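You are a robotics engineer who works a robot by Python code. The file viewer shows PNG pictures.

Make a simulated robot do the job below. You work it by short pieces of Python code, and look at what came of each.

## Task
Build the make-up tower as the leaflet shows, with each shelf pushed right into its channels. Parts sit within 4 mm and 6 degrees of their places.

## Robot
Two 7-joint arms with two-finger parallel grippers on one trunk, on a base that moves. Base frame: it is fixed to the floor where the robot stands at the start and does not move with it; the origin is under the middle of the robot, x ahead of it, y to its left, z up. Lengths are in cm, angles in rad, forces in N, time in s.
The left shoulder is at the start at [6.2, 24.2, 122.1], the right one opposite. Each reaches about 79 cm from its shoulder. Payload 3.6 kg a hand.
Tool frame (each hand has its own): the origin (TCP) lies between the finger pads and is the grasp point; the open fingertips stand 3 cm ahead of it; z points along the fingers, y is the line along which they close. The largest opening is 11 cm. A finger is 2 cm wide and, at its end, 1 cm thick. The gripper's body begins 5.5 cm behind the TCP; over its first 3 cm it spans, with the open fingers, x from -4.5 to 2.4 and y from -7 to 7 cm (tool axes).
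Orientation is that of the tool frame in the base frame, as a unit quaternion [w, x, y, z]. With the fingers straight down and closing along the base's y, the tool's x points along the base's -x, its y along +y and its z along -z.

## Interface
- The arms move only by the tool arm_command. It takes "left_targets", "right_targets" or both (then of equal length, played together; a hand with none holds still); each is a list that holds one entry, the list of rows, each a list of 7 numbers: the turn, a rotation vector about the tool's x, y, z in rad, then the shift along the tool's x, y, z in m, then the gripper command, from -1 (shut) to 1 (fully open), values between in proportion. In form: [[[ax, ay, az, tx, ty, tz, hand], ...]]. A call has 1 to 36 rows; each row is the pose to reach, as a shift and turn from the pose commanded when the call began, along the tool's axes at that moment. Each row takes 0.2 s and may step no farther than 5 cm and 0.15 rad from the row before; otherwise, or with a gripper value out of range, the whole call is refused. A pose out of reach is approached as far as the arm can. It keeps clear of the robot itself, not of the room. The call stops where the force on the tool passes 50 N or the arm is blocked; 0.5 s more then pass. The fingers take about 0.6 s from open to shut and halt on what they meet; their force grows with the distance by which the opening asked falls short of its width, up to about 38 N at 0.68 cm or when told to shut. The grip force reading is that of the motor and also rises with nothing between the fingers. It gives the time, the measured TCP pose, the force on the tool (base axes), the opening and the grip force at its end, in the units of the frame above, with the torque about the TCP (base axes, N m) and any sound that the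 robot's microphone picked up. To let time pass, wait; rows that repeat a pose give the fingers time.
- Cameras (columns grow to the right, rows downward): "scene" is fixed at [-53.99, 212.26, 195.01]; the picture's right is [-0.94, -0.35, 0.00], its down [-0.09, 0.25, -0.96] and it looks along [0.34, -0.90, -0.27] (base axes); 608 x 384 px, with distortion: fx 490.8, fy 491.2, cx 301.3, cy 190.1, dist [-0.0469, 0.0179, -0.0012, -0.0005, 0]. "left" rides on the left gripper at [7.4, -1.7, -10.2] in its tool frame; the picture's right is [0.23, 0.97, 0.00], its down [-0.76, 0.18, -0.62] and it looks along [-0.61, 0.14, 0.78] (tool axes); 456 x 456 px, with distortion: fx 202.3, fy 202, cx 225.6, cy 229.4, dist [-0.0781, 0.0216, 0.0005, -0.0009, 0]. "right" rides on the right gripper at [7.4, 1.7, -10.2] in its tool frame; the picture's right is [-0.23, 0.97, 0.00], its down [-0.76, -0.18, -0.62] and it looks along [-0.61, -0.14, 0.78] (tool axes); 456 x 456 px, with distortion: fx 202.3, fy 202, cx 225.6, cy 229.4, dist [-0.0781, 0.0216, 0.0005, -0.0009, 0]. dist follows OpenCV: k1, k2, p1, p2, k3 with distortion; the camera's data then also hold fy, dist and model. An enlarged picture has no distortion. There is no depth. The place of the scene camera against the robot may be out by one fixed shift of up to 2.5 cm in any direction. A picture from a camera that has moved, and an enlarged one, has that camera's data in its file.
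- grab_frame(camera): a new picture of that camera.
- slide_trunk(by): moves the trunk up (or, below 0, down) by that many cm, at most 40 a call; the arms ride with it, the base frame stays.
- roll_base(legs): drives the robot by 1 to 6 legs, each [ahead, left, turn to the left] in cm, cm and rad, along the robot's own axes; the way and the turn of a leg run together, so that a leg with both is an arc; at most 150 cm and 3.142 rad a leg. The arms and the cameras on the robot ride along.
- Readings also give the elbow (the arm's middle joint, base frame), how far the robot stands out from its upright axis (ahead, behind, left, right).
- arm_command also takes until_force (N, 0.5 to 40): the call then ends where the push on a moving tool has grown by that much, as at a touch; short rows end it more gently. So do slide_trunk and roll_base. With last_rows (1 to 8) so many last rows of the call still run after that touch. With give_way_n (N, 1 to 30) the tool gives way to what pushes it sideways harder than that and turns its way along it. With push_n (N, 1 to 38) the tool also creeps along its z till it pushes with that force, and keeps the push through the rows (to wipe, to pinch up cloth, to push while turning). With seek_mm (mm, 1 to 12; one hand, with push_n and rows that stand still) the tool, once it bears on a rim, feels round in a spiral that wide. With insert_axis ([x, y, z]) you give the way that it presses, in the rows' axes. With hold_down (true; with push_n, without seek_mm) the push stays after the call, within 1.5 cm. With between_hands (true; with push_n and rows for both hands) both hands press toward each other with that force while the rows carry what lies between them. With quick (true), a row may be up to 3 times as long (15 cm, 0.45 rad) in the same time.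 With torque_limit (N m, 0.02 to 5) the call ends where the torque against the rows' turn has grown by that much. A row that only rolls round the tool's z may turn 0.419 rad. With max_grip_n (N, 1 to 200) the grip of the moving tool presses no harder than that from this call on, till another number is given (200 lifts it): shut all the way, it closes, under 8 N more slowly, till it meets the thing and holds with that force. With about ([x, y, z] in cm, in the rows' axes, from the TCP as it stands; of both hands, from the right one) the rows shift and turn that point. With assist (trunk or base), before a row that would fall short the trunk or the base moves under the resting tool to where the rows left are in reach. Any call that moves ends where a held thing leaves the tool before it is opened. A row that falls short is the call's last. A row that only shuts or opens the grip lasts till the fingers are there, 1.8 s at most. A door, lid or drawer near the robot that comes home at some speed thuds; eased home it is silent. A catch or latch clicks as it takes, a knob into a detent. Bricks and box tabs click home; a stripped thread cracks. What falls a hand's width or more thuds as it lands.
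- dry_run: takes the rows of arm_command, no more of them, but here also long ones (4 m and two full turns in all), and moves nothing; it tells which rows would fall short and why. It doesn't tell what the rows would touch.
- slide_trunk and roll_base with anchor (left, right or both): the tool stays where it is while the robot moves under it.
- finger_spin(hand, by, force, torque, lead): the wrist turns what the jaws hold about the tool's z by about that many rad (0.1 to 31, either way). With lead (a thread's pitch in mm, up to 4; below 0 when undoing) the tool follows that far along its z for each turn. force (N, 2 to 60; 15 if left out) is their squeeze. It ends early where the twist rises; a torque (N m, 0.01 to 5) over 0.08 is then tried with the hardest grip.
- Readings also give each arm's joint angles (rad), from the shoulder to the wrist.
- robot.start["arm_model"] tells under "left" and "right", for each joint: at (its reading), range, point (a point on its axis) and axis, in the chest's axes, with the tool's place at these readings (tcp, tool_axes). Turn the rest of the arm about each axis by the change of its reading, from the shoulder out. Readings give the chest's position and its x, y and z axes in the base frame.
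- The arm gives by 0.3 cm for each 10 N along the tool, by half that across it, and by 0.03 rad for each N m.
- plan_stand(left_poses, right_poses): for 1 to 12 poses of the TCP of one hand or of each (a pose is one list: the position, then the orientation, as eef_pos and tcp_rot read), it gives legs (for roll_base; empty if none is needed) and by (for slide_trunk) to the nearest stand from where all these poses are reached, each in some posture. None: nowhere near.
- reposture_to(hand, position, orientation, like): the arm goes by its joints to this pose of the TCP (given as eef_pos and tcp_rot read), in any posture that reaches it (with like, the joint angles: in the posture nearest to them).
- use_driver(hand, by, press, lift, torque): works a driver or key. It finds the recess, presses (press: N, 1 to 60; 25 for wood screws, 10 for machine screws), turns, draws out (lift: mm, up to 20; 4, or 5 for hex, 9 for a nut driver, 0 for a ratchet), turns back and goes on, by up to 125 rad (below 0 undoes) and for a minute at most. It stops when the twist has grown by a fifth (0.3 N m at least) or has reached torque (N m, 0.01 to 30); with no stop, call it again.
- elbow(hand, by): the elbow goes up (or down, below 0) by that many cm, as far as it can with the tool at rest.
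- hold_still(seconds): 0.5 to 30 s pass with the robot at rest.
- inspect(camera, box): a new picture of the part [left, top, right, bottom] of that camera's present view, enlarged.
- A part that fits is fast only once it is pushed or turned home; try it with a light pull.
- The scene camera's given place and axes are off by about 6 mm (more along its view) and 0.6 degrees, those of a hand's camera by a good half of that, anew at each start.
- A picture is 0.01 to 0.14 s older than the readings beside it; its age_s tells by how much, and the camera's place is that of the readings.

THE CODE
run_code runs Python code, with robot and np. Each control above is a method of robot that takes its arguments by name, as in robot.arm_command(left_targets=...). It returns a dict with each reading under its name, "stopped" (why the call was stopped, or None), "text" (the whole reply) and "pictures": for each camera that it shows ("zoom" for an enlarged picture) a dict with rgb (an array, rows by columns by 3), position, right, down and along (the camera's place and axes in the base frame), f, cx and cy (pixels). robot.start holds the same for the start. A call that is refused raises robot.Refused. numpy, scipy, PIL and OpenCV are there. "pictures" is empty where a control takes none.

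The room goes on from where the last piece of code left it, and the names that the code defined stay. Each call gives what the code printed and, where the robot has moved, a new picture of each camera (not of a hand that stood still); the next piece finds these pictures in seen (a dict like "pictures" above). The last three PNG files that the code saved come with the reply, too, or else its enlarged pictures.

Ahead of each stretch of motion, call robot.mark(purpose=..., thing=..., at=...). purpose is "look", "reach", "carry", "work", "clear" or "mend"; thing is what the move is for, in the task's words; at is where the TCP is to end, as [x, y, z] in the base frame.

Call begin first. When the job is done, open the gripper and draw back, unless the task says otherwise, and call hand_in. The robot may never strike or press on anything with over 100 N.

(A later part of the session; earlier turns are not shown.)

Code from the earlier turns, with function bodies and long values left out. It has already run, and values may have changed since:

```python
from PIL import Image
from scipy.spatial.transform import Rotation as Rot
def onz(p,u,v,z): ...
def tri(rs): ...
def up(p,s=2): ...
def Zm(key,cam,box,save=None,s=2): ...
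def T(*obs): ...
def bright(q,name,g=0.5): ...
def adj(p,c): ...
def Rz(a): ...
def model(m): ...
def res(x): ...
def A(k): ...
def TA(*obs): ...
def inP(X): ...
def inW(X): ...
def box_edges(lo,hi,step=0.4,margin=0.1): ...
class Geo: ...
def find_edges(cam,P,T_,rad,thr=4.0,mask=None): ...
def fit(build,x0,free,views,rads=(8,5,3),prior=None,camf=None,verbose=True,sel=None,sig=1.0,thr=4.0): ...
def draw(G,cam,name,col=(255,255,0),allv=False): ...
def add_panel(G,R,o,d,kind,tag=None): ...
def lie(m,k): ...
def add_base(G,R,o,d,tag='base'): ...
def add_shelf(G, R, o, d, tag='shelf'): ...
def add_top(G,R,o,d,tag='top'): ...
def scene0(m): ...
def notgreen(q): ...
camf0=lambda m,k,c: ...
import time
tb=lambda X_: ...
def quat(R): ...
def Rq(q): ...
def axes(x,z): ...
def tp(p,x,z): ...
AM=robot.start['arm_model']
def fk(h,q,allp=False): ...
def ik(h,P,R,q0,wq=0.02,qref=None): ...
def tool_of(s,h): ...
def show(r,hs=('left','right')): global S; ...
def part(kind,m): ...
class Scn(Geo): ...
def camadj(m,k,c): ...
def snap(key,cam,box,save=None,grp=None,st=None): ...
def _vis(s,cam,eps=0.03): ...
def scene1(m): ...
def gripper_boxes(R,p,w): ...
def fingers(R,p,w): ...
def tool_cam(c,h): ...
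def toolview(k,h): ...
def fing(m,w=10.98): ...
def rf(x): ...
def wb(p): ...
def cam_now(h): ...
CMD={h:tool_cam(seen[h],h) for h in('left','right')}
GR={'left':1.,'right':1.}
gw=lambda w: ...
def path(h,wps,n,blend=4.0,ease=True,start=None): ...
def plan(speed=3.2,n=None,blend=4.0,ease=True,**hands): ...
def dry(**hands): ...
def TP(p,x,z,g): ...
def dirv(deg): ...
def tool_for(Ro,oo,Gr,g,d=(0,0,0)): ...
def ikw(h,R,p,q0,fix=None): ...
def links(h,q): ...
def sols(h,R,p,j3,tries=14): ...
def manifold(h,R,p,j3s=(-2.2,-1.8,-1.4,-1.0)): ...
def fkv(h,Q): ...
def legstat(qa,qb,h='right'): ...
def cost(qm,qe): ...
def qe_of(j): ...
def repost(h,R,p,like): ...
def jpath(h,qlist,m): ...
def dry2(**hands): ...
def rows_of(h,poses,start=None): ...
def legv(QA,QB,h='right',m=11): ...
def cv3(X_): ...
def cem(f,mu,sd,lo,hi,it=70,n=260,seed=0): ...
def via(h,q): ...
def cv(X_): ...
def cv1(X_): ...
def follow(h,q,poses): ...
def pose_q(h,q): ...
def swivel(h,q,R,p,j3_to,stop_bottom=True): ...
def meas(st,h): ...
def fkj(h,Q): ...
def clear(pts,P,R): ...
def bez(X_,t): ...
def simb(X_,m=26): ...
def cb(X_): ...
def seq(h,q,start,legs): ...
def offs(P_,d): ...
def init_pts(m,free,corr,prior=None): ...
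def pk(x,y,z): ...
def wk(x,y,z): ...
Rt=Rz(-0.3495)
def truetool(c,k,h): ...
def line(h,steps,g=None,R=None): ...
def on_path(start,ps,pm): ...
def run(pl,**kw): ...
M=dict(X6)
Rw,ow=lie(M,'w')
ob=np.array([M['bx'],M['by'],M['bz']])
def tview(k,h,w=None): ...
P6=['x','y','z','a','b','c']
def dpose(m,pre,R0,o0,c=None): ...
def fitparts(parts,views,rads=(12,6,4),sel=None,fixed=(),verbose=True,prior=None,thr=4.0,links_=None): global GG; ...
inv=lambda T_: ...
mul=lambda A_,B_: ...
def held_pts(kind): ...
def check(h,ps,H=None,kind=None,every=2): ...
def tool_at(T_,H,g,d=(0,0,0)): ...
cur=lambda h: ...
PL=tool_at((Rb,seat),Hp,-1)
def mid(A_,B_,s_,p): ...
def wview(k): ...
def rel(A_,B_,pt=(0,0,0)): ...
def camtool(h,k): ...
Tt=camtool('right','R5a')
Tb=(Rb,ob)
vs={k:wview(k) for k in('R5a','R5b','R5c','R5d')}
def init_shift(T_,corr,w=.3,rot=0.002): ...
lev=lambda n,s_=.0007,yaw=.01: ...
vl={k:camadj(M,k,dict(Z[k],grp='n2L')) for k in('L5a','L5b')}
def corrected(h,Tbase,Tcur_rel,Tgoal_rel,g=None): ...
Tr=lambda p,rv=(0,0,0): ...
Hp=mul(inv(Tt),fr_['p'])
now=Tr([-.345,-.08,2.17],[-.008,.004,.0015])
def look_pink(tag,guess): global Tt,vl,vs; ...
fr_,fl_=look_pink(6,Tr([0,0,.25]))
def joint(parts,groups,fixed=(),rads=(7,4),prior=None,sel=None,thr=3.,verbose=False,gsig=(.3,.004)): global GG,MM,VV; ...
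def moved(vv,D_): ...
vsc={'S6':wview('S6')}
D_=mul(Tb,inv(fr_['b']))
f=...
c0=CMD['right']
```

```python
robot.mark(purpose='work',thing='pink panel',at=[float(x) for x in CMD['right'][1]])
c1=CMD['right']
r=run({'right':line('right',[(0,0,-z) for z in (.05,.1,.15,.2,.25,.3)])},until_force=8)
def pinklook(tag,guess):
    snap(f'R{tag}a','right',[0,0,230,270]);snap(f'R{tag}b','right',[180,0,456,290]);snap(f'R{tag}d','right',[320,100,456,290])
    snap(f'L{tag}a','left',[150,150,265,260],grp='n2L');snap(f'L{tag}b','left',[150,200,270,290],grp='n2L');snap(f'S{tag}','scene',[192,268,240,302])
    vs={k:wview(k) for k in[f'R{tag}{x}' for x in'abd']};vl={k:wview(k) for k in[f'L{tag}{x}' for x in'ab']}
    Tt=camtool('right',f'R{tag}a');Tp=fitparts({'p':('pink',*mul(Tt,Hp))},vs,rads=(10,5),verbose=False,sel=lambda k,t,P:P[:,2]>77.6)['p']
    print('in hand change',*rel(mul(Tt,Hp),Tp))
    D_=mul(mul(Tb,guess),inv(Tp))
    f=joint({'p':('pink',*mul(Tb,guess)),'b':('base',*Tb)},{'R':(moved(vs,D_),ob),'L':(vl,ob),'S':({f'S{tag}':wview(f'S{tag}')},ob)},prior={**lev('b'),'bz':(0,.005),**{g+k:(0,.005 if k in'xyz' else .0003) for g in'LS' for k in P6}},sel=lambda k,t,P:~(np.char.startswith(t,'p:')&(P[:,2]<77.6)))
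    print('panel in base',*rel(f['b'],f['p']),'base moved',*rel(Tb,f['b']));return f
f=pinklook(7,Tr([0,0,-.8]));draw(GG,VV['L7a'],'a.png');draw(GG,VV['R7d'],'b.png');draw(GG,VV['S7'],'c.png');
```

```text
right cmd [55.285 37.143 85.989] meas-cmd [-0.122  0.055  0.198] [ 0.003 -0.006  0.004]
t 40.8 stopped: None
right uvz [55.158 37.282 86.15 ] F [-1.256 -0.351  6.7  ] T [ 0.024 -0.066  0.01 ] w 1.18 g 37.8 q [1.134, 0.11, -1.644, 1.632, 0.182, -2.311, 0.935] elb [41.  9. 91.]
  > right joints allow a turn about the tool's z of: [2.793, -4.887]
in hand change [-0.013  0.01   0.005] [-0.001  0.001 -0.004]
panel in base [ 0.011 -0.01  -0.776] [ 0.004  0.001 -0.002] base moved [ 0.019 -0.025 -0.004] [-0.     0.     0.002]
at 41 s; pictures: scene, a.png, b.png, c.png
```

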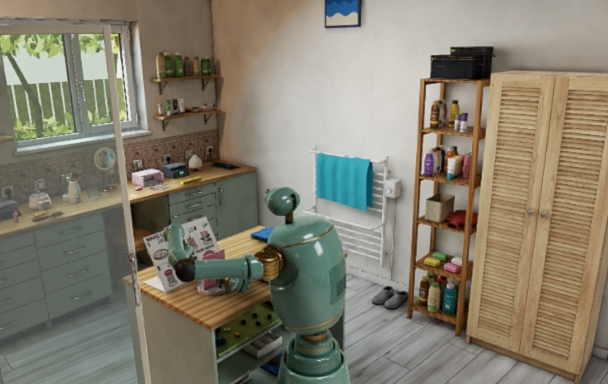

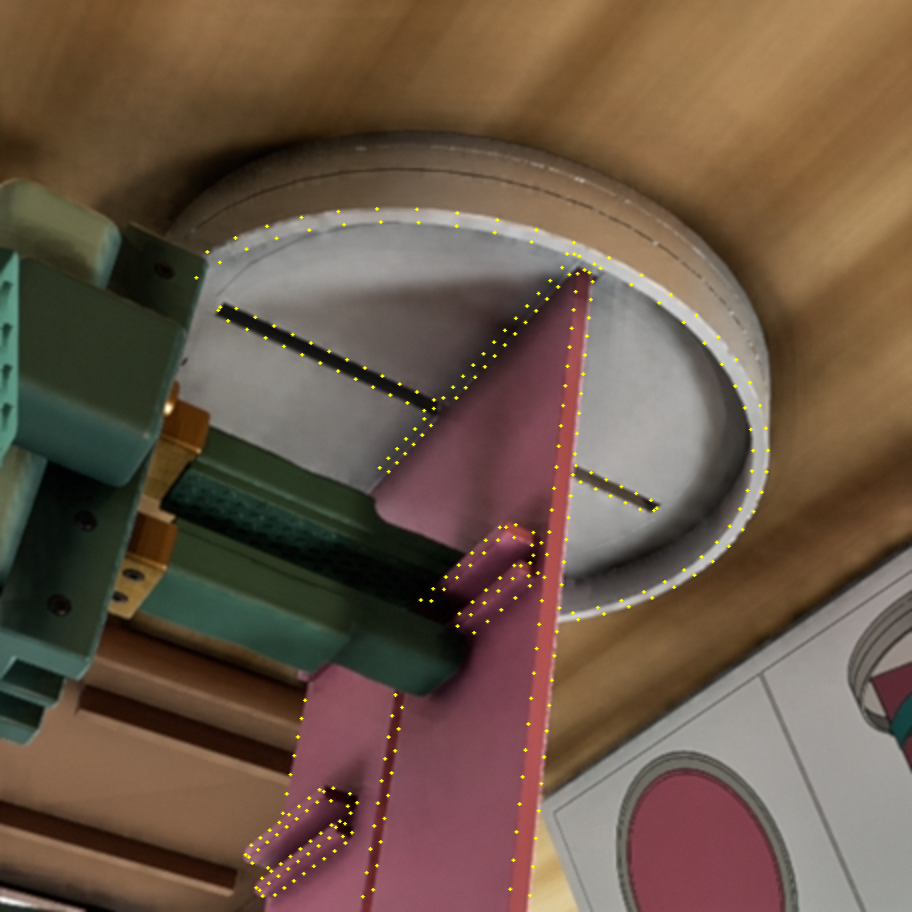

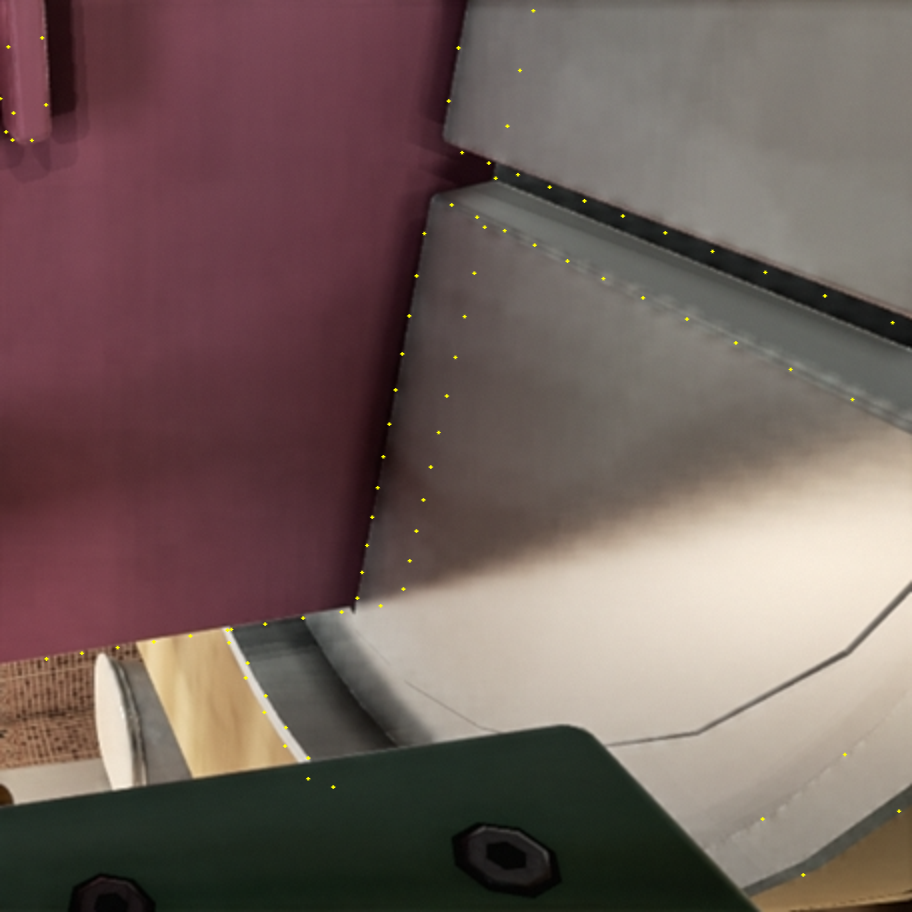

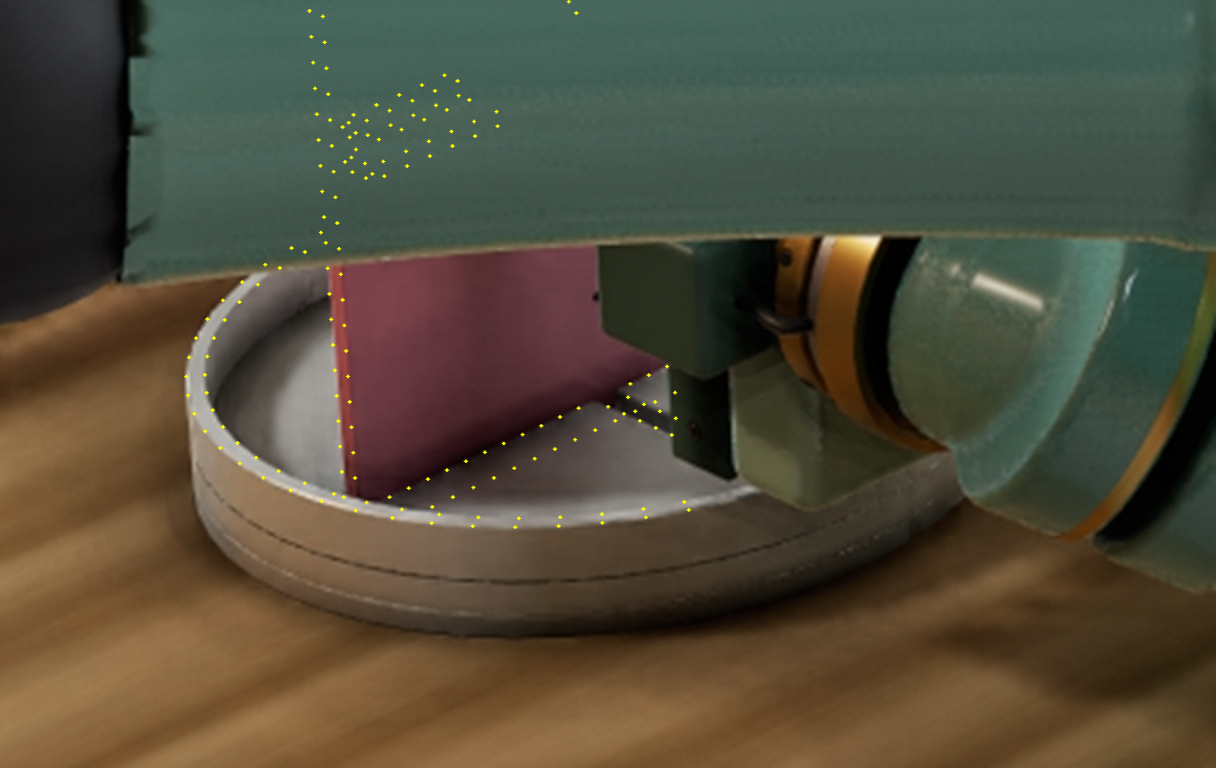

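```python
Tb=f['b'];ob=Tb[1];Rb=Tb[0];seat=ob+[0,0,-.78];TC=tb(ob)[:2]
OB={'tower':95.8,'tray':79.7}
def sdist(C,other=None):
    u,v,z=C[...,0],C[...,1],C[...,2];r=np.hypot(u-TC[0],v-TC[1]);mx=np.maximum
    d=np.hypot(mx(31.8-u,0),mx(z-76.2,0))
    d=np.minimum(d,np.sqrt(mx(33.5-u,0)**2+mx(v-15,0)**2+mx(-35-v,0)**2+mx(z-OB['tray'],0)**2))
    d=np.minimum(d,np.hypot(mx(r-9.3,0),mx(z-78.8,0)));d=np.minimum(d,np.hypot(mx(r-7.9,0),mx(z-OB['tower'],0)))
    d=np.minimum(d,np.sqrt(mx(71.5+mx(z-76.2,0)*.3-u,0)**2*.9+mx(12-v,0)**2+mx(v-54,0)**2+mx(z-101,0)**2))
    d=np.minimum(d,np.hypot(u-7,v-25.5)-17)
    if other is not None:
        for c,r_ in other: d=np.minimum(d,np.linalg.norm(C-c,axis=-1)-r_)
    return d
def spheres(h,pts,P,R,w=3.):
    sg=1 if h=='right' else -1
    L_=[((0,s_*(w/2+.5),1.8),1.5) for s_ in(-1,1)]+[((0,s_*(w/2+.7),-2.5),2.) for s_ in(-1,1)]+[((0,s_*3.3,z),3.6) for s_ in(-1,1) for z in(-8.3,-12)]+[((7.4,1.7*sg,-10.6),3.),((-2,0,-10.5),3.2)]
    return [(P+R@np.array(p),r) for p,r in L_]+[(pts[:,3]*(1-a)+pts[:,5]*a,4.8) for a in np.linspace(0,1,5)]
def armspheres(h,q,w=None):
    pts,P,R,_=fkj(h,np.array(q,float)[None]);return [(c[0],r) for c,r in spheres(h,pts,P,R,S[h+'_gripper_width'] if w is None else w)]+[(pts[0,3]*a+pts[0,1]*(1-a),4.8) for a in(.33,.66)]
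def route(h,q0,goal,like,w=3.,H=None,kind=None,margin=2.5,seeds=(0,),it=35,wq=40,other='now',m=22,n=160):
    o_='left' if h=='right' else 'right';oth=armspheres(o_,S[o_+'_joint angles']) if isinstance(other,str) else other
    rg_=np.array(AM[h]['range']);q0=np.array(q0,float);qg,e=ikw(h,goal[0],goal[1],like,fix=2);assert e<1e-3,e
    OP=None if H is None else held_pts(kind)@H[0].T+H[1]
    def bz(X_,t): return (1-t)**3*q0+3*t*(1-t)**2*X_[:,:7]+3*t*t*(1-t)*X_[:,7:]+t**3*qg
    def clr(pts,P,R):
        c=np.min([sdist(C,oth)-r for C,r in spheres(h,pts,P,R,w)],0)
        if OP is not None: c=np.minimum(c,sdist(P[:,None]+np.einsum('nij,kj->nki',R,OP),oth).min(1))
        return c
    c_a=clr(*fkj(h,q0[None])[:3])[0];c_b=clr(*fkj(h,qg[None])[:3])[0]
    def sim(X_):
        q=np.tile(q0,(len(X_),1));Ln=0;rot=0;pen=0;mv=0;lim=-9;cmin=99;_,P0,R0,_=fkj(h,q)
        for t in np.linspace(0,1,m+1)[1:]:
            _,Pt,Rg,_=fkj(h,bz(X_,t));Ln=Ln+np.linalg.norm(Pt-P0,axis=1);rot=rot+np.arccos(np.clip((np.einsum('nij,nij->n',Rg,R0)-1)/2,-1,1));P0,R0=Pt,Rg;qp=q
            for _i in range(2):
                pts,P,R,axs=fkj(h,q);E=Rg@R.transpose(0,2,1)
                e=np.c_[(Pt-P)/30,.5*np.stack([E[:,2,1]-E[:,1,2],E[:,0,2]-E[:,2,0],E[:,1,0]-E[:,0,1]],1)]
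                J=np.concatenate([np.cross(axs,P[:,None]-pts)/30,axs],2).transpose(0,2,1)
                q=q+np.einsum('nij,ni->nj',J,np.linalg.solve(J@J.transpose(0,2,1)+1e-3*np.eye(6),e[...,None])[...,0])
            c=clr(pts,P,R);need=min(margin,c_a+t*12,c_b+(1-t)*12);pen=pen+np.maximum(0,need-c)**2;cmin=np.minimum(cmin,c)
            mv=mv+np.abs(q-qp).max(1);lim=np.maximum(lim,np.maximum(rg_[:,0]+.12-q,q-rg_[:,1]+.1).max(1))
        return q,Ln,rot,pen,mv,lim,cmin
    def cost(X_):
        q,Ln,rot,pen,mv,lim,_=sim(X_.T);return Ln+12*rot+6*mv+4*pen+500*np.maximum(lim,0)+wq*np.linalg.norm(q-qg,axis=1)
    best=min((cem(cost,np.r_[q0+(qg-q0)/3,q0+(qg-q0)*2/3],.3,-5,5,it=it,n=n,seed=s_) for s_ in seeds),key=lambda b:b[0]);x=best[1][None]
    print('route cost',round(best[0]),'end/len/rot/pen/mv/lim/cmin',[np.round(a[0],2) for a in sim(x)],'wanted',qg.round(2),'ends clr',round(c_a,1),round(c_b,1))
    _,Pa,Ra,_=fkj(h,q0[None]);_,Pb,Rb_,_=fkj(h,qg[None]);out=[]
    for t in np.linspace(0,1,25)[1:]:
        f_=fkj(h,bz(x,t));out.append((Rot.from_matrix(Rt@f_[2][0]).as_matrix(),wb(f_[1][0]),goal[2]))
    out[-1]=goal;return out
def q_after(h,wps,q=None,start=None):
    q=S[h+'_joint angles'] if q is None else q;_,L_=path(h,wps,2,start=start);return follow(h,q,path(h,wps,int(L_/2)+2,start=start)[0])[-1,:7]
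CH=(np.array(S['chest axes']).T,np.array(S['chest position']))
Gw=(axes([0,-1,0],[-1,0,0]),np.array([M['t']/2+3.0,-3.5,M['c3']]))
WP=tool_for(Rw,ow,Gw,gw(3.4));WL=tool_for(Rb,seat,Gw,-1)
back=(c1[0],c1[1]+wb([-4.5,0,0.5]),gw(3.4))
t0=time.time();wr=route('right',q_after('right',[back]),offs(WP,(0,0,6)),[1.8,1.45,-1.7,1.6,2.1,-1.65,.85]);print(time.time()-t0)
ps_,L_=path('right',[back]+wr+[offs(WP,(0,0,2.3))],32,blend=2.5,start=c1);print(L_);Fq=check('right',ps_,every=3)
qW=Fq[-1,:7]
seq('right',qW,ps_[-1][:2],[('pick',[WP]),('high',[offs(WP,(0,0,12)),offs(WL,(0,-14,21)),offs(WL,(0,0,21))]),('down',[WL])]);
```

```text
route cost 103 end/len/rot/pen/mv/lim/cmin [array([ 1.81,  1.5 , -1.7 ,  1.62,  2.1 , -1.74,  0.91]), np.float64(56.75), np.float64(2.29), np.float64(0.3), np.float64(2.97), np.float64(-0.06), np.float64(-1.5)] wanted [ 1.81  1.5  -1.7   1.62  2.1  -1.74  0.91] ends clr -1.5 4.2
15.36031460762024
104.41284054503281
 0 tcp [54.4 37.1 86.4] q [ 1.12  0.11 -1.64  1.65  0.19 -2.33  0.93] e 0.000 elb [41.  9. 90.] wr [35. 37. 86.]
 3 tcp [52.3 34.1 86.2] q [ 1.06  0.2  -1.64  1.8   0.16 -2.4   0.94] e 0.000 elb [40.  6. 89.] wr [33. 34. 86.]
 6 tcp [56.5 24.  85.4] q [ 1.18  0.56 -1.75  2.02  0.14 -2.21  0.98] e 0.000 elb [43. -5. 93.] wr [38. 23. 86.]
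 9 tcp [58.6 13.2 86.9] q [ 1.36  0.95 -1.87  2.24  0.13 -1.9   0.95] e 0.000 elb [ 41. -15. 101.] wr [40. 12. 90.]
12 tcp [59.2  4.3 88. ] q [ 1.53  1.27 -1.86  2.36  0.36 -1.56  0.83] e 0.000 elb [ 35. -22. 106.] wr [42.  4. 96.]
15 tcp [59.5 -0.4 87.5] q [ 1.62  1.38 -1.8   2.32  0.73 -1.46  0.78] e 0.000 elb [ 33. -24. 108.] wr [45.  1. 99.]
18 tcp [59.6 -3.7 87. ] q [ 1.69  1.42 -1.75  2.22  1.1  -1.45  0.77] e 0.000 elb [ 32. -24. 109.] wr [ 48.  -1. 102.]
21 tcp [59.5 -6.5 86.8] q [ 1.74  1.43 -1.71  2.07  1.45 -1.5   0.79] e 0.000 elb [ 32. -24. 109.] wr [ 52.  -4. 104.]
24 tcp [59.2 -9.9 87.1] q [ 1.78  1.45 -1.69  1.9   1.76 -1.58  0.83] e 0.000 elb [ 31. -24. 110.] wr [ 55.  -8. 105.]
27 tcp [ 58.3 -15.   87.3] q [ 1.8   1.48 -1.69  1.7   2.02 -1.69  0.89] e 0.000 elb [ 30. -25. 110.] wr [ 57. -15. 106.]
30 tcp [ 57.6 -17.5  84.3] q [ 1.75  1.49 -1.73  1.6   2.05 -1.63  0.86] e 0.000 elb [ 30. -25. 109.] wr [ 58. -18. 103.]
31 tcp [ 57.6 -17.5  83.5] q [ 1.73  1.48 -1.74  1.6   2.03 -1.59  0.85] e 0.000 elb [ 30. -25. 109.] wr [ 58. -18. 102.]
pick       [ 1.69  1.46 -1.76  1.58  1.99 -1.51  0.81] maxerr 0.0 |q|max [1.7 1.5 1.8 1.6 2.  1.6 0.8] maxstep 0.05 elb [ 31. -25. 109.] min z 109.0
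high       [ 1.34  0.84 -0.95  1.94  2.34 -0.57  0.96] maxerr 0.0 |q|max [2.  1.5 1.8 2.  2.9 2.  1.1] maxstep 0.39 elb [ 43. -12. 102.] min z 101.0
down       [ 0.78  0.67 -0.78  1.71  2.47 -0.74  0.35] maxerr 0.0 |q|max [1.3 0.8 0.9 1.9 2.5 0.7 0.9] maxstep 0.07 elb [ 36. -10.  89.] min z 89.0
at 41 s; pictures: none, as the robot has not moved
```

```python
back=(c1[0],c1[1]+wb([-4.5,-0.5,0.5]),gw(3.4));back2=(c1[0],wb([50.5,24,87.5]),gw(3.4))
wr=route('right',q_after('right',[back,back2]),offs(WP,(0,0,6)),[1.8,1.45,-1.7,1.6,2.1,-1.65,.85])
ps_,L_=path('right',[back,back2]+wr+[offs(WP,(0,0,2.3))],30,blend=2.5,start=c1);print(L_);Fq=check('right',ps_,every=2)
rel_rows=[(c1[0],c1[1],-1),(c1[0],c1[1],-1),(c1[0],c1[1],gw(2.6)),(c1[0],c1[1],gw(2.6))]
ps_=[(R,p,gw(2.6) if i<2 else gw(3.4)) for i,(R,p,g) in enumerate(ps_)]
dry2(right=rel_rows+ps_);
```

```text
route cost 88 end/len/rot/pen/mv/lim/cmin [array([ 1.81,  1.5 , -1.7 ,  1.62,  2.1 , -1.74,  0.91]), np.float64(43.45), np.float64(2.35), np.float64(0.01), np.float64(2.68), np.float64(-0.02), np.float64(2.43)] wanted [ 1.81  1.5  -1.7   1.62  2.1  -1.74  0.91] ends clr 2.7 4.2
105.53232939074084
 0 tcp [54.4 37.  86.4] q [ 1.12  0.11 -1.64  1.65  0.18 -2.34  0.93] e 0.000 elb [41.  9. 90.] wr [35. 37. 86.]
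 2 tcp [51.1 35.5 86.8] q [ 1.04  0.14 -1.62  1.78  0.16 -2.45  0.93] e 0.000 elb [39.  8. 88.] wr [32. 36. 87.]
 4 tcp [50.6 28.2 87.3] q [ 1.    0.37 -1.63  2.03  0.14 -2.49  0.94] e 0.000 elb [40.  0. 88.] wr [32. 28. 87.]
 6 tcp [52.5 20.8 88. ] q [ 1.12  0.66 -1.74  2.22  0.1  -2.34  0.98] e 0.000 elb [41. -8. 93.] wr [34. 20. 88.]
 8 tcp [55.8 13.7 88.8] q [ 1.34  0.96 -1.89  2.34  0.08 -2.01  0.95] e 0.000 elb [ 40. -15. 100.] wr [37. 12. 90.]
10 tcp [57.8  6.4 89. ] q [ 1.49  1.22 -1.91  2.39  0.21 -1.71  0.86] e 0.000 elb [ 36. -21. 105.] wr [40.  6. 94.]
12 tcp [58.7  0.7 88.6] q [ 1.58  1.37 -1.87  2.38  0.44 -1.55  0.78] e 0.000 elb [ 33. -24. 107.] wr [42.  2. 97.]
14 tcp [58.9 -3.5 88.2] q [ 1.64  1.46 -1.82  2.34  0.71 -1.47  0.73] e 0.000 elb [ 31. -25. 108.] wr [ 44.  -1. 100.]
16 tcp [58.9 -6.8 87.9] q [ 1.69  1.51 -1.78  2.26  0.98 -1.45  0.7 ] e 0.000 elb [ 29. -25. 109.] wr [ 46.  -3. 102.]
18 tcp [58.7 -9.4 87.6] q [ 1.73  1.54 -1.74  2.17  1.23 -1.46  0.69] e 0.000 elb [ 29. -26. 109.] wr [ 49.  -5. 103.]
20 tcp [ 58.4 -11.4  87.5] q [ 1.76  1.55 -1.72  2.06  1.47 -1.5   0.71] e 0.000 elb [ 29. -26. 110.] wr [ 51.  -8. 105.]
22 tcp [ 58.2 -13.2  87.4] q [ 1.78  1.54 -1.7   1.94  1.7  -1.56  0.75] e 0.000 elb [ 29. -26. 110.] wr [ 53. -11. 106.]
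24 tcp [ 57.9 -15.   87.3] q [ 1.79  1.53 -1.69  1.8   1.9  -1.63  0.81] e 0.000 elb [ 29. -26. 110.] wr [ 55. -14. 106.]
26 tcp [ 57.7 -17.   87.1] q [ 1.8   1.51 -1.69  1.66  2.06 -1.71  0.89] e 0.000 elb [ 30. -25. 110.] wr [ 57. -17. 106.]
28 tcp [ 57.6 -17.5  84.4] q [ 1.75  1.49 -1.73  1.61  2.05 -1.63  0.86] e 0.000 elb [ 30. -25. 109.] wr [ 58. -18. 103.]
29 tcp [ 57.6 -17.5  83.5] q [ 1.73  1.48 -1.74  1.6   2.03 -1.59  0.85] e 0.000 elb [ 30. -25. 109.] wr [ 58. -18. 102.]
every row is in reach
at 41 s; pictures: scene
```

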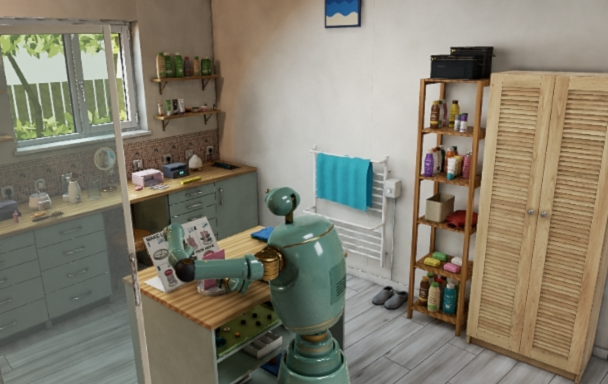

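```python
robot.mark(purpose='clear',thing='pink panel',at=[float(x) for x in c1[1]])
r=run({'right':rel_rows[:3]})
f=pinklook(8,Tr([0,0,-.78]))
```

```text
right cmd [55.285 37.143 86.289] meas-cmd [-0.043  0.095 -0.053] [0.002 0.001 0.004]
t 41.7 stopped: None
right uvz [55.187 37.26  86.2  ] F [-0.983  0.068  0.9  ] T [-0.006 -0.013  0.03 ] w 2.6 g 0.0 q [1.133, 0.112, -1.639, 1.641, 0.187, -2.313, 0.929] elb [42.  9. 90.]
  > right joints allow a turn about the tool's z of: [2.967, -4.887]
in hand change [-0.05   0.055 -0.031] [ 0.     0.002 -0.008]
panel in base [-0.038  0.07  -0.779] [0.009 0.001 0.002] base moved [ 0.006  0.001 -0.   ] [ 0.    -0.     0.004]
at 42 s; pictures: scene, right, 146_zoom.png, 147_zoom.png, 148_zoom.png
```

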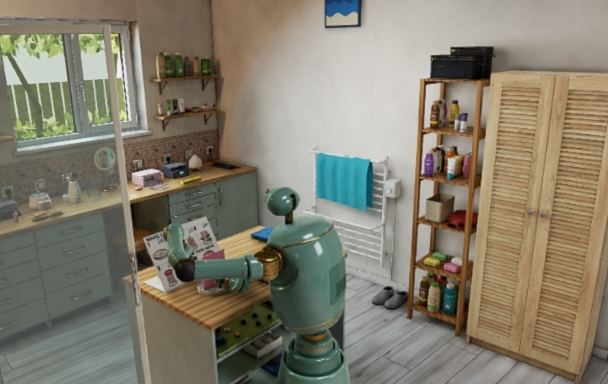

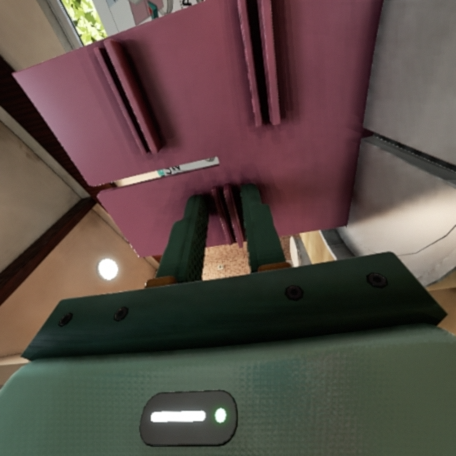

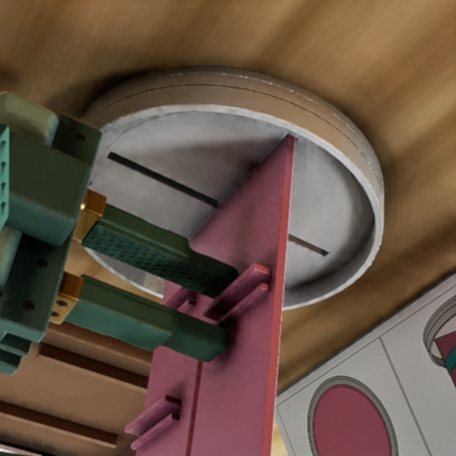

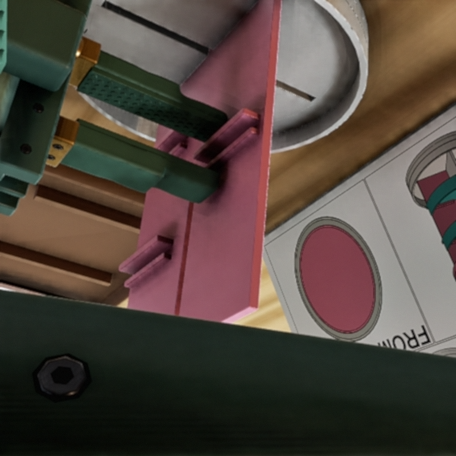

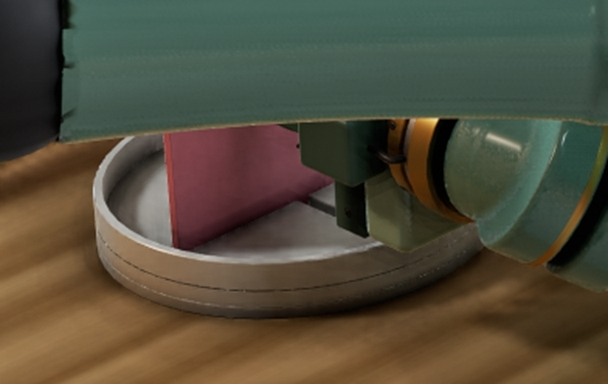

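```python
robot.mark(purpose='reach',thing='white panel',at=[float(x) for x in WP[1]])
r=run({'right':ps_})
def towerlook(tag,parts,extra=None,show_='ab',**kw):
    snap(f'L{tag}a','left',[150,150,265,260],grp='n2L');snap(f'L{tag}b','left',[150,200,270,290],grp='n2L');snap(f'S{tag}','scene',[188,240,244,302])
    g={'L':({k:wview(k) for k in[f'L{tag}{x}' for x in'ab']},ob),'S':({f'S{tag}':wview(f'S{tag}')},ob)};g.update(extra or {})
    pr={**lev('b'),'bz':(0,.005),**{g_+k:(0,.005 if k in'xyz' else .0003) for g_ in'LS' for k in P6}};pr.update(kw.pop('prior',{}))
    return joint(parts,g,prior=pr,sel=lambda k,t,P:~(~np.char.startswith(t,'b:')&(P[:,2]<77.6)),**kw)
f=towerlook(9,{'p':('pink',*f['p']),'b':('base',*Tb)},prior={'pz':(0,.01),'px':(0,.1),'py':(0,.1)});print(*rel(f['b'],f['p']),'base',*rel(Tb,f['b']))
draw(GG,VV['L9b'],'a.png');draw(GG,VV['S9'],'b.png');
```

```text
right cmd [ 57.596 -17.517  83.486] meas-cmd [-0.065  0.085 -0.125] [-0.     0.001 -0.004]
t 48.5 stopped: None
right uvz [ 57.437 -17.361  83.35 ] F [ 0.162 -0.154  0.3  ] T [-0.015 -0.016  0.02 ] w 3.37 g 0.1 q [1.576, 1.492, -1.562, 1.616, 2.025, -1.616, 0.866] elb [ 30. -25. 109.]
  > right joints allow a turn about the tool's z of: [2.094, -3.84]
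[-0.023 -0.056 -0.772] [ 0.001  0.001 -0.004] base [0.015 0.005 0.001] [-0.  0.  0.]
at 49 s; pictures: scene, right, a.png, b.png
```

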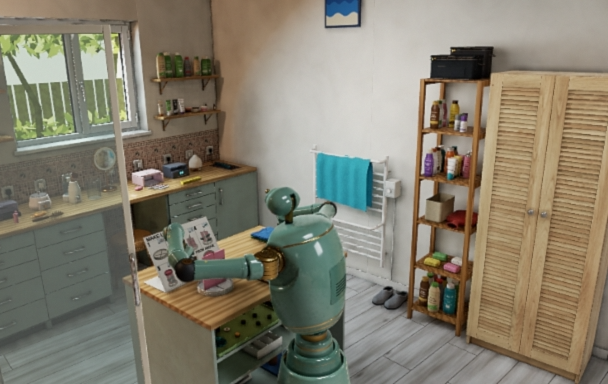

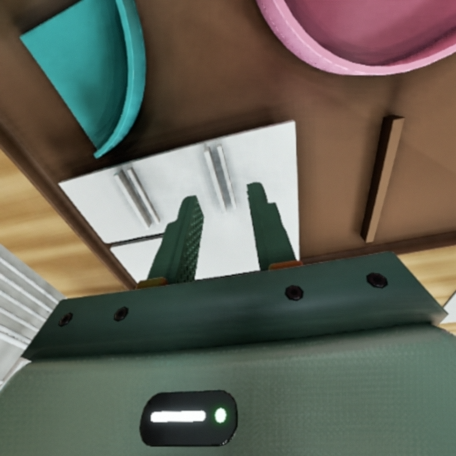

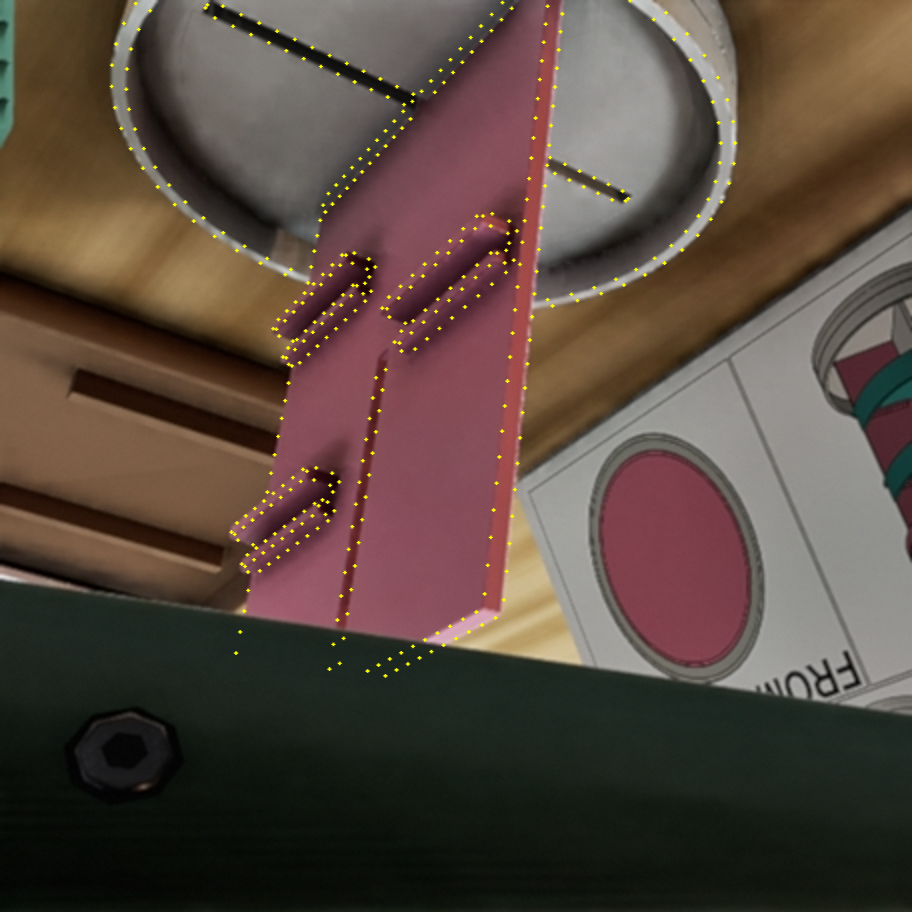

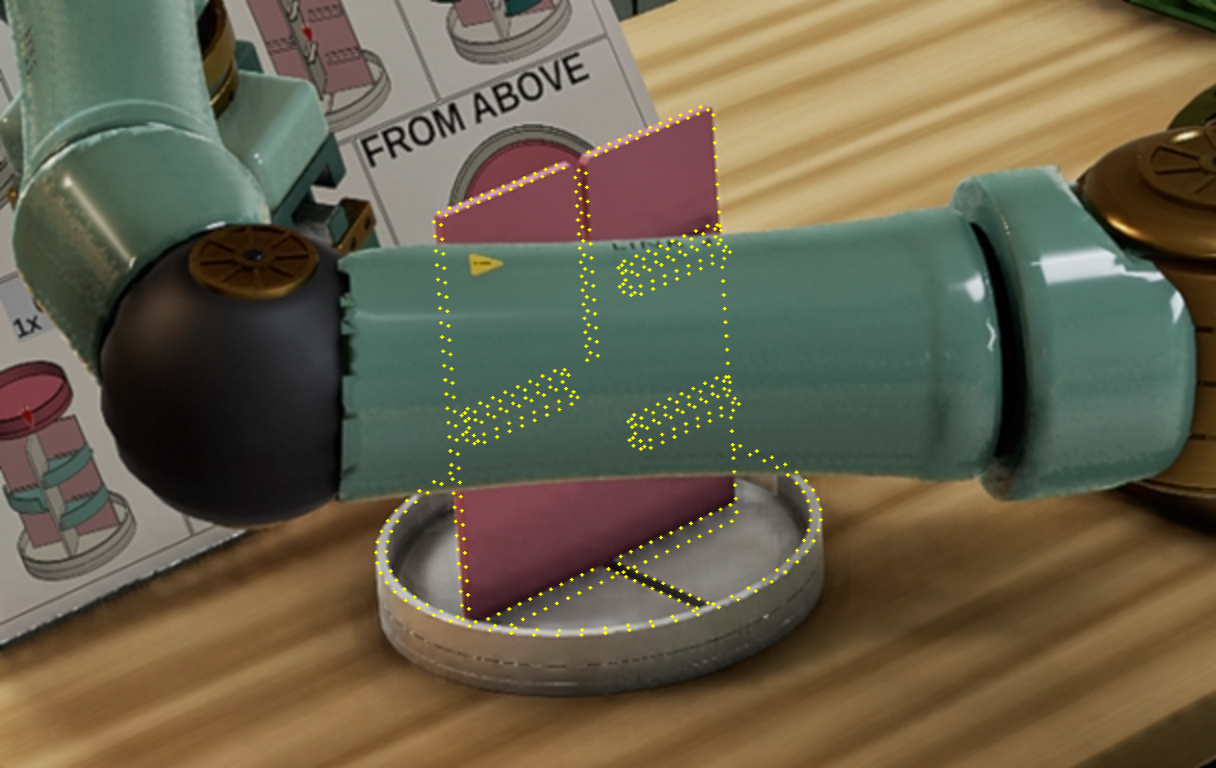

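```python
TP_=f['p'];CH=(np.array(S['chest axes']).T,np.array(S['chest position']))
snap('R10a','right',[40,110,220,300]);snap('R10b','right',[170,100,330,290]);snap('R10c','right',[0,0,170,170])
vs={k:wview(k) for k in('R10a','R10b')};Tt=camtool('right','R10a')
fw_=fitparts({'w':('white',Rw,ow)},vs,rads=(14,8,4),prior=lev('w',.002))['w']
print('tool in white',*rel(fw_,Tt),'want',Gw[1],Rot.from_matrix(Gw[0]).as_rotvec(),'\ncmd in white(model)',rel((Rw,ow),CMD['right'])[0])
draw(GG,vs['R10a'],'a.png');draw(GG,vs['R10b'],'b.png');
```

```text
wx=0.0368(0.002) wy=-0.0907(0.003) wz=-0.1054(0.005) wa=-0.0011(0.001) wb=-0.0004(0.001) wc=-0.0009(0.000)
{'R10a': (185, 0.44), 'R10b': (119, 0.43)}
tool in white [ 5.53  -3.537 13.361] [ 1.207 -1.209 -1.206] want [ 3.232 -3.5   13.282] [ 1.209 -1.209 -1.209] 
cmd in white(model) [ 5.532 -3.5   13.282]
at 49 s; pictures: a.png, b.png
```

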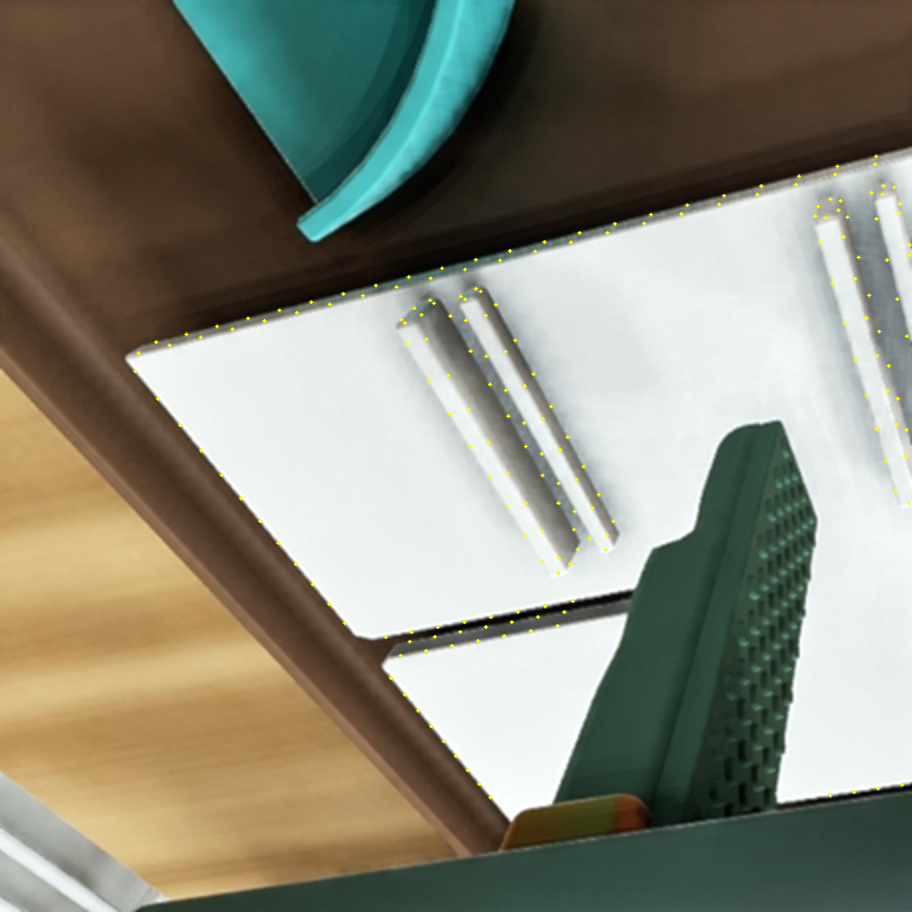

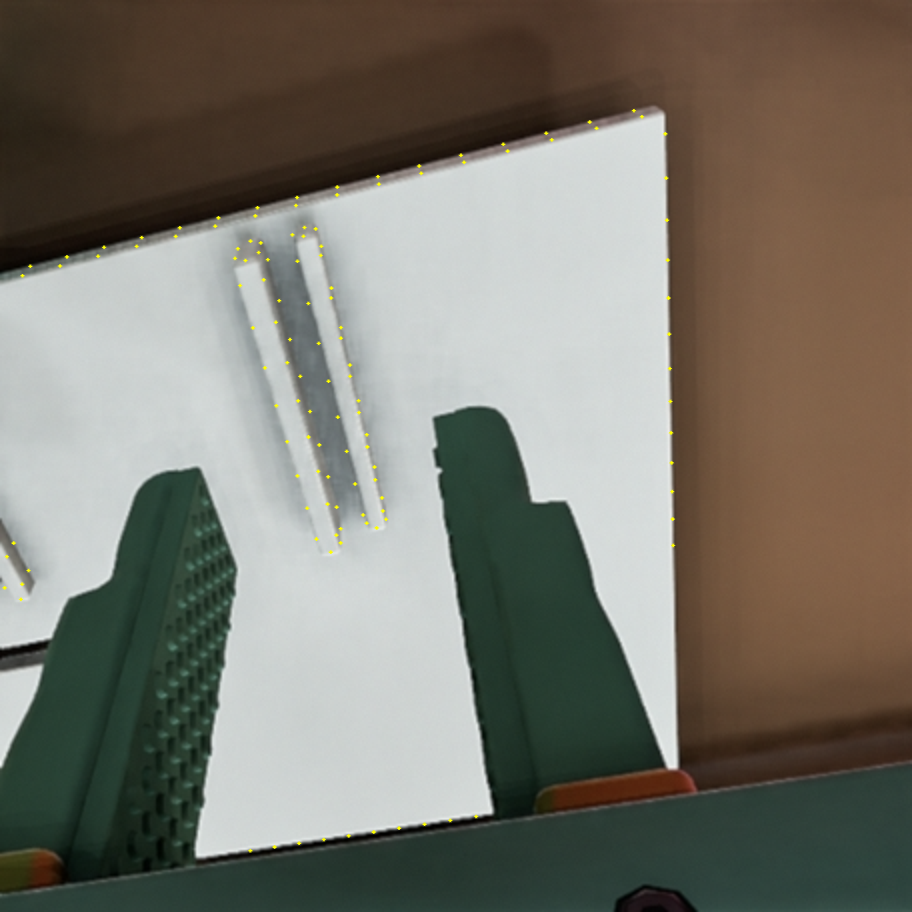

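```python
robot.mark(purpose='reach',thing='white panel',at=[float(x) for x in WP[1]])
zs=[.45,.95,1.45,1.85,2.05]+list(np.arange(2.15,2.76,.1));c0=CMD['right']
r=run({'right':line('right',[(0,-.05,-z) for z in zs])},until_force=1.5)
dz=(CMD['right'][1]-c0[1])[2];print(dz)
if r['stopped'] and -2.7<dz<-2.1:
    r=run({'right':line('right',[(0,0,0)]*2,g=-1)})
snap('R11a','right',[30,100,220,300]);snap('R11b','right',[170,80,340,290])
vs={k:tview(k,'right') for k in('R11a','R11b')}
Hw=fitparts({'w':('white',*inv(Gw))},vs,rads=(14,8,4))['w'];print('tool in white',inv(Hw)[1])
draw(GG,vs['R11a'],'a.png');
```

```text
right cmd [ 57.596 -17.567  81.204] meas-cmd [-0.07   0.086 -0.   ] [ 0.001 -0.    -0.003]
t 51.0 stopped: stopped in row 10 (right hand): the force on the tool changed by as much as was asked; the commanded pose now lies on the row's line, as far along as the tool got
right uvz [ 57.447 -17.475  81.22 ] F [ 0.966 -0.606  2.2  ] T [ 0.003 -0.009 -0.01 ] w 3.37 g 0.2 q [1.529, 1.471, -1.581, 1.588, 1.984, -1.531, 0.827] elb [ 31. -25. 108.]
  > right joints allow a turn about the tool's z of: [2.094, -3.84]
  > stopped in row 10 (right hand): the force on the tool changed by as much as was asked; the commanded pose now lies on the row's line, as far along as the tool got
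-2.2817612735936734
right cmd [ 57.596 -17.567  81.204] meas-cmd [-0.105  0.03   0.032] [ 0.001  0.001 -0.003]
t 51.7 stopped: None
right uvz [ 57.414 -17.53   81.25 ] F [-0.94  -0.342 -0.2  ] T [-0.003  0.095  0.03 ] w 1.18 g 37.8 q [1.529, 1.473, -1.58, 1.59, 1.986, -1.532, 0.826] elb [ 31. -25. 108.]
  > right joints allow a turn about the tool's z of: [2.094, -3.84]
wx=-0.0391(0.002) wy=-0.0351(0.003) wz=0.0239(0.005) wa=0.0006(0.001) wb=-0.0006(0.001) wc=-0.0053(0.000)
{'R11a': (181, 0.65), 'R11b': (96, 0.35)}
tool in white [ 3.261 -3.517 13.334]
at 52 s; pictures: scene, right, a.png
```

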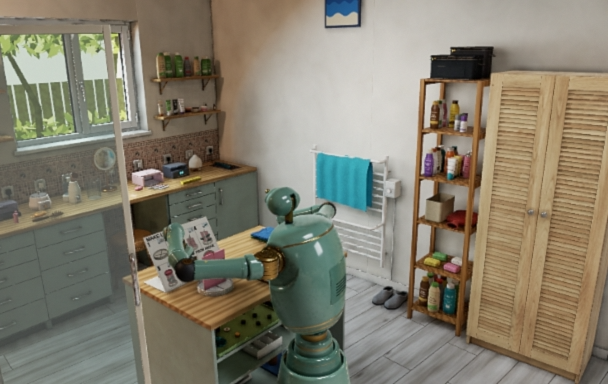

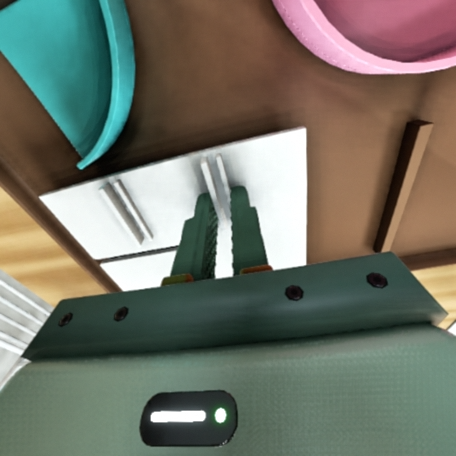

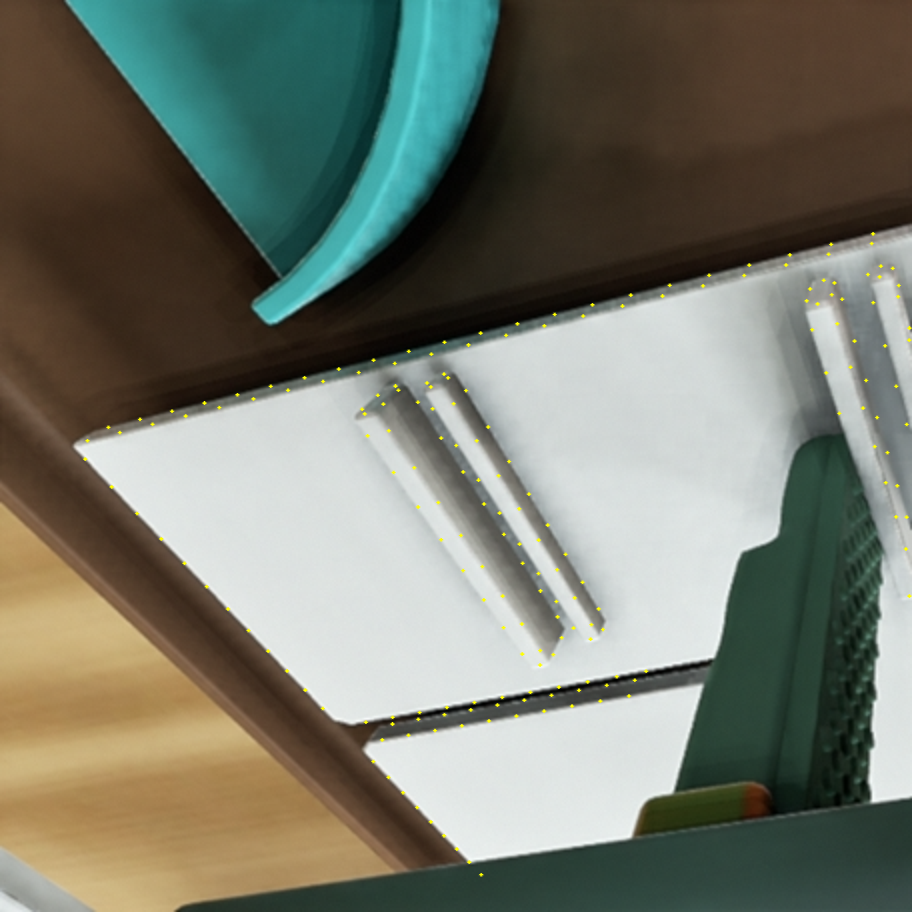

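```python
CH=(np.array(S['chest axes']).T,np.array(S['chest position']))
TW=(Rb,np.r_[TP_[1][:2],seat[2]])
WL=tool_at(TW,Hw,-1);c_=cur('right');l5=offs(c_,(0,0,5));hi_=offs(WL,(0,0,M['H']+3.0))
wr=route('right',q_after('right',[l5]),hi_,[1.4,.85,-1.0,1.94,2.35,-.56,.95],w=1.2,H=Hw,kind='white',margin=3)
pl=plan(right=[l5]+wr+[offs(WL,(0,0,M['H']+1.2))],speed=2.8,blend=3);Fq=check('right',pl['right'],Hw,'white',every=3)
print(follow('right',Fq[-1,:7],path('right',[WL],10,start=pl['right'][-1][:2])[0]).round(2)[::3])
dry2(right=pl['right'][1::2]+[WL]);
```

```text
route cost 83 end/len/rot/pen/mv/lim/cmin [array([ 1.41,  0.86, -1.  ,  1.94,  2.38, -0.54,  0.95]), np.float64(56.88), np.float64(1.55), np.float64(0.01), np.float64(1.22), np.float64(-0.38), np.float64(2.85)] wanted [ 1.41  0.86 -1.    1.94  2.38 -0.54  0.95] ends clr 2.9 2.9
 0 tcp [ 57.6 -17.6  81.9] q [ 1.54  1.47 -1.57  1.58  2.   -1.55  0.83] e 0.000 elb [ 31. -25. 108.] wr [ 58. -18. 101.] obj [ 53.8 -30.9  78.3] [ 68.4 -11.8  78.9]
 3 tcp [ 57.9 -16.   86.4] q [ 1.62  1.49 -1.52  1.64  2.09 -1.69  0.91] e 0.000 elb [ 30. -25. 109.] wr [ 58. -17. 105.] obj [ 54.2 -29.2  82.3] [ 68.8 -10.1  83.8]
 6 tcp [59.1 -8.4 89.3] q [ 1.65  1.45 -1.48  1.73  2.17 -1.62  0.99] e 0.000 elb [ 31. -24. 109.] wr [ 58. -12. 108.] obj [ 55.4 -20.9  82.8] [70.3 -1.9 88.4]
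 9 tcp [59.3 -0.8 92.9] q [ 1.69  1.39 -1.43  1.82  2.25 -1.53  1.08] e 0.000 elb [ 33. -24. 110.] wr [ 57.  -8. 110.] obj [ 55.6 -12.1  84.2] [70.8  5.9 93.4]
12 tcp [58.5  6.4 97.2] q [ 1.73  1.32 -1.39  1.89  2.31 -1.43  1.18] e 0.000 elb [ 35. -22. 110.] wr [ 57.  -4. 113.] obj [54.9 -3.6 86.8] [70.3 13.2 98.9]
15 tcp [ 57.2  13.1 102. ] q [ 1.78  1.23 -1.34  1.94  2.35 -1.33  1.29] e 0.000 elb [ 37. -21. 110.] wr [ 55.   1. 116.] obj [53.5  4.7 90.3] [ 69.   19.9 104.7]
18 tcp [ 55.8  19.7 107.2] q [ 1.82  1.12 -1.29  1.96  2.36 -1.2   1.38] e 0.000 elb [ 40. -18. 111.] wr [ 55.   5. 119.] obj [52.  13.1 94.4] [ 67.4  26.2 110.6]
21 tcp [ 55.1  26.1 111.4] q [ 1.79  0.99 -1.22  1.93  2.35 -0.99  1.36] e 0.000 elb [ 42. -15. 111.] wr [ 55.   9. 120.] obj [51.2 22.6 97.8] [ 66.5  31.8 115.8]
24 tcp [ 54.9  29.9 112.6] q [ 1.63  0.91 -1.13  1.92  2.36 -0.75  1.17] e 0.000 elb [ 44. -14. 108.] wr [ 55.  11. 117.] obj [51.  29.8 98.7] [ 66.   34.9 117.8]
27 tcp [ 55.   31.2 111.6] q [ 1.42  0.87 -1.01  1.94  2.38 -0.56  0.95] e 0.000 elb [ 43. -13. 103.] wr [ 55.  12. 112.] obj [51.2 33.9 98.2] [ 65.8  34.9 117.3]
29 tcp [ 55.   31.2 110.2] q [ 1.36  0.86 -0.99  1.94  2.39 -0.54  0.9 ] e 0.000 elb [ 43. -13. 102.] wr [ 55.  12. 110.] obj [51.3 34.2 96.9] [ 65.8  34.8 116. ]
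[[ 1.33  0.86 -0.98  1.94  2.39 -0.54  0.87  0.  ]
 [ 1.12  0.82 -0.93  1.91  2.42 -0.56  0.68  0.  ]
 [ 0.91  0.75 -0.86  1.81  2.47 -0.64  0.45  0.  ]
 [ 0.8   0.69 -0.82  1.72  2.51 -0.71  0.32  0.  ]]
every row is in reach
at 52 s; pictures: scene
```

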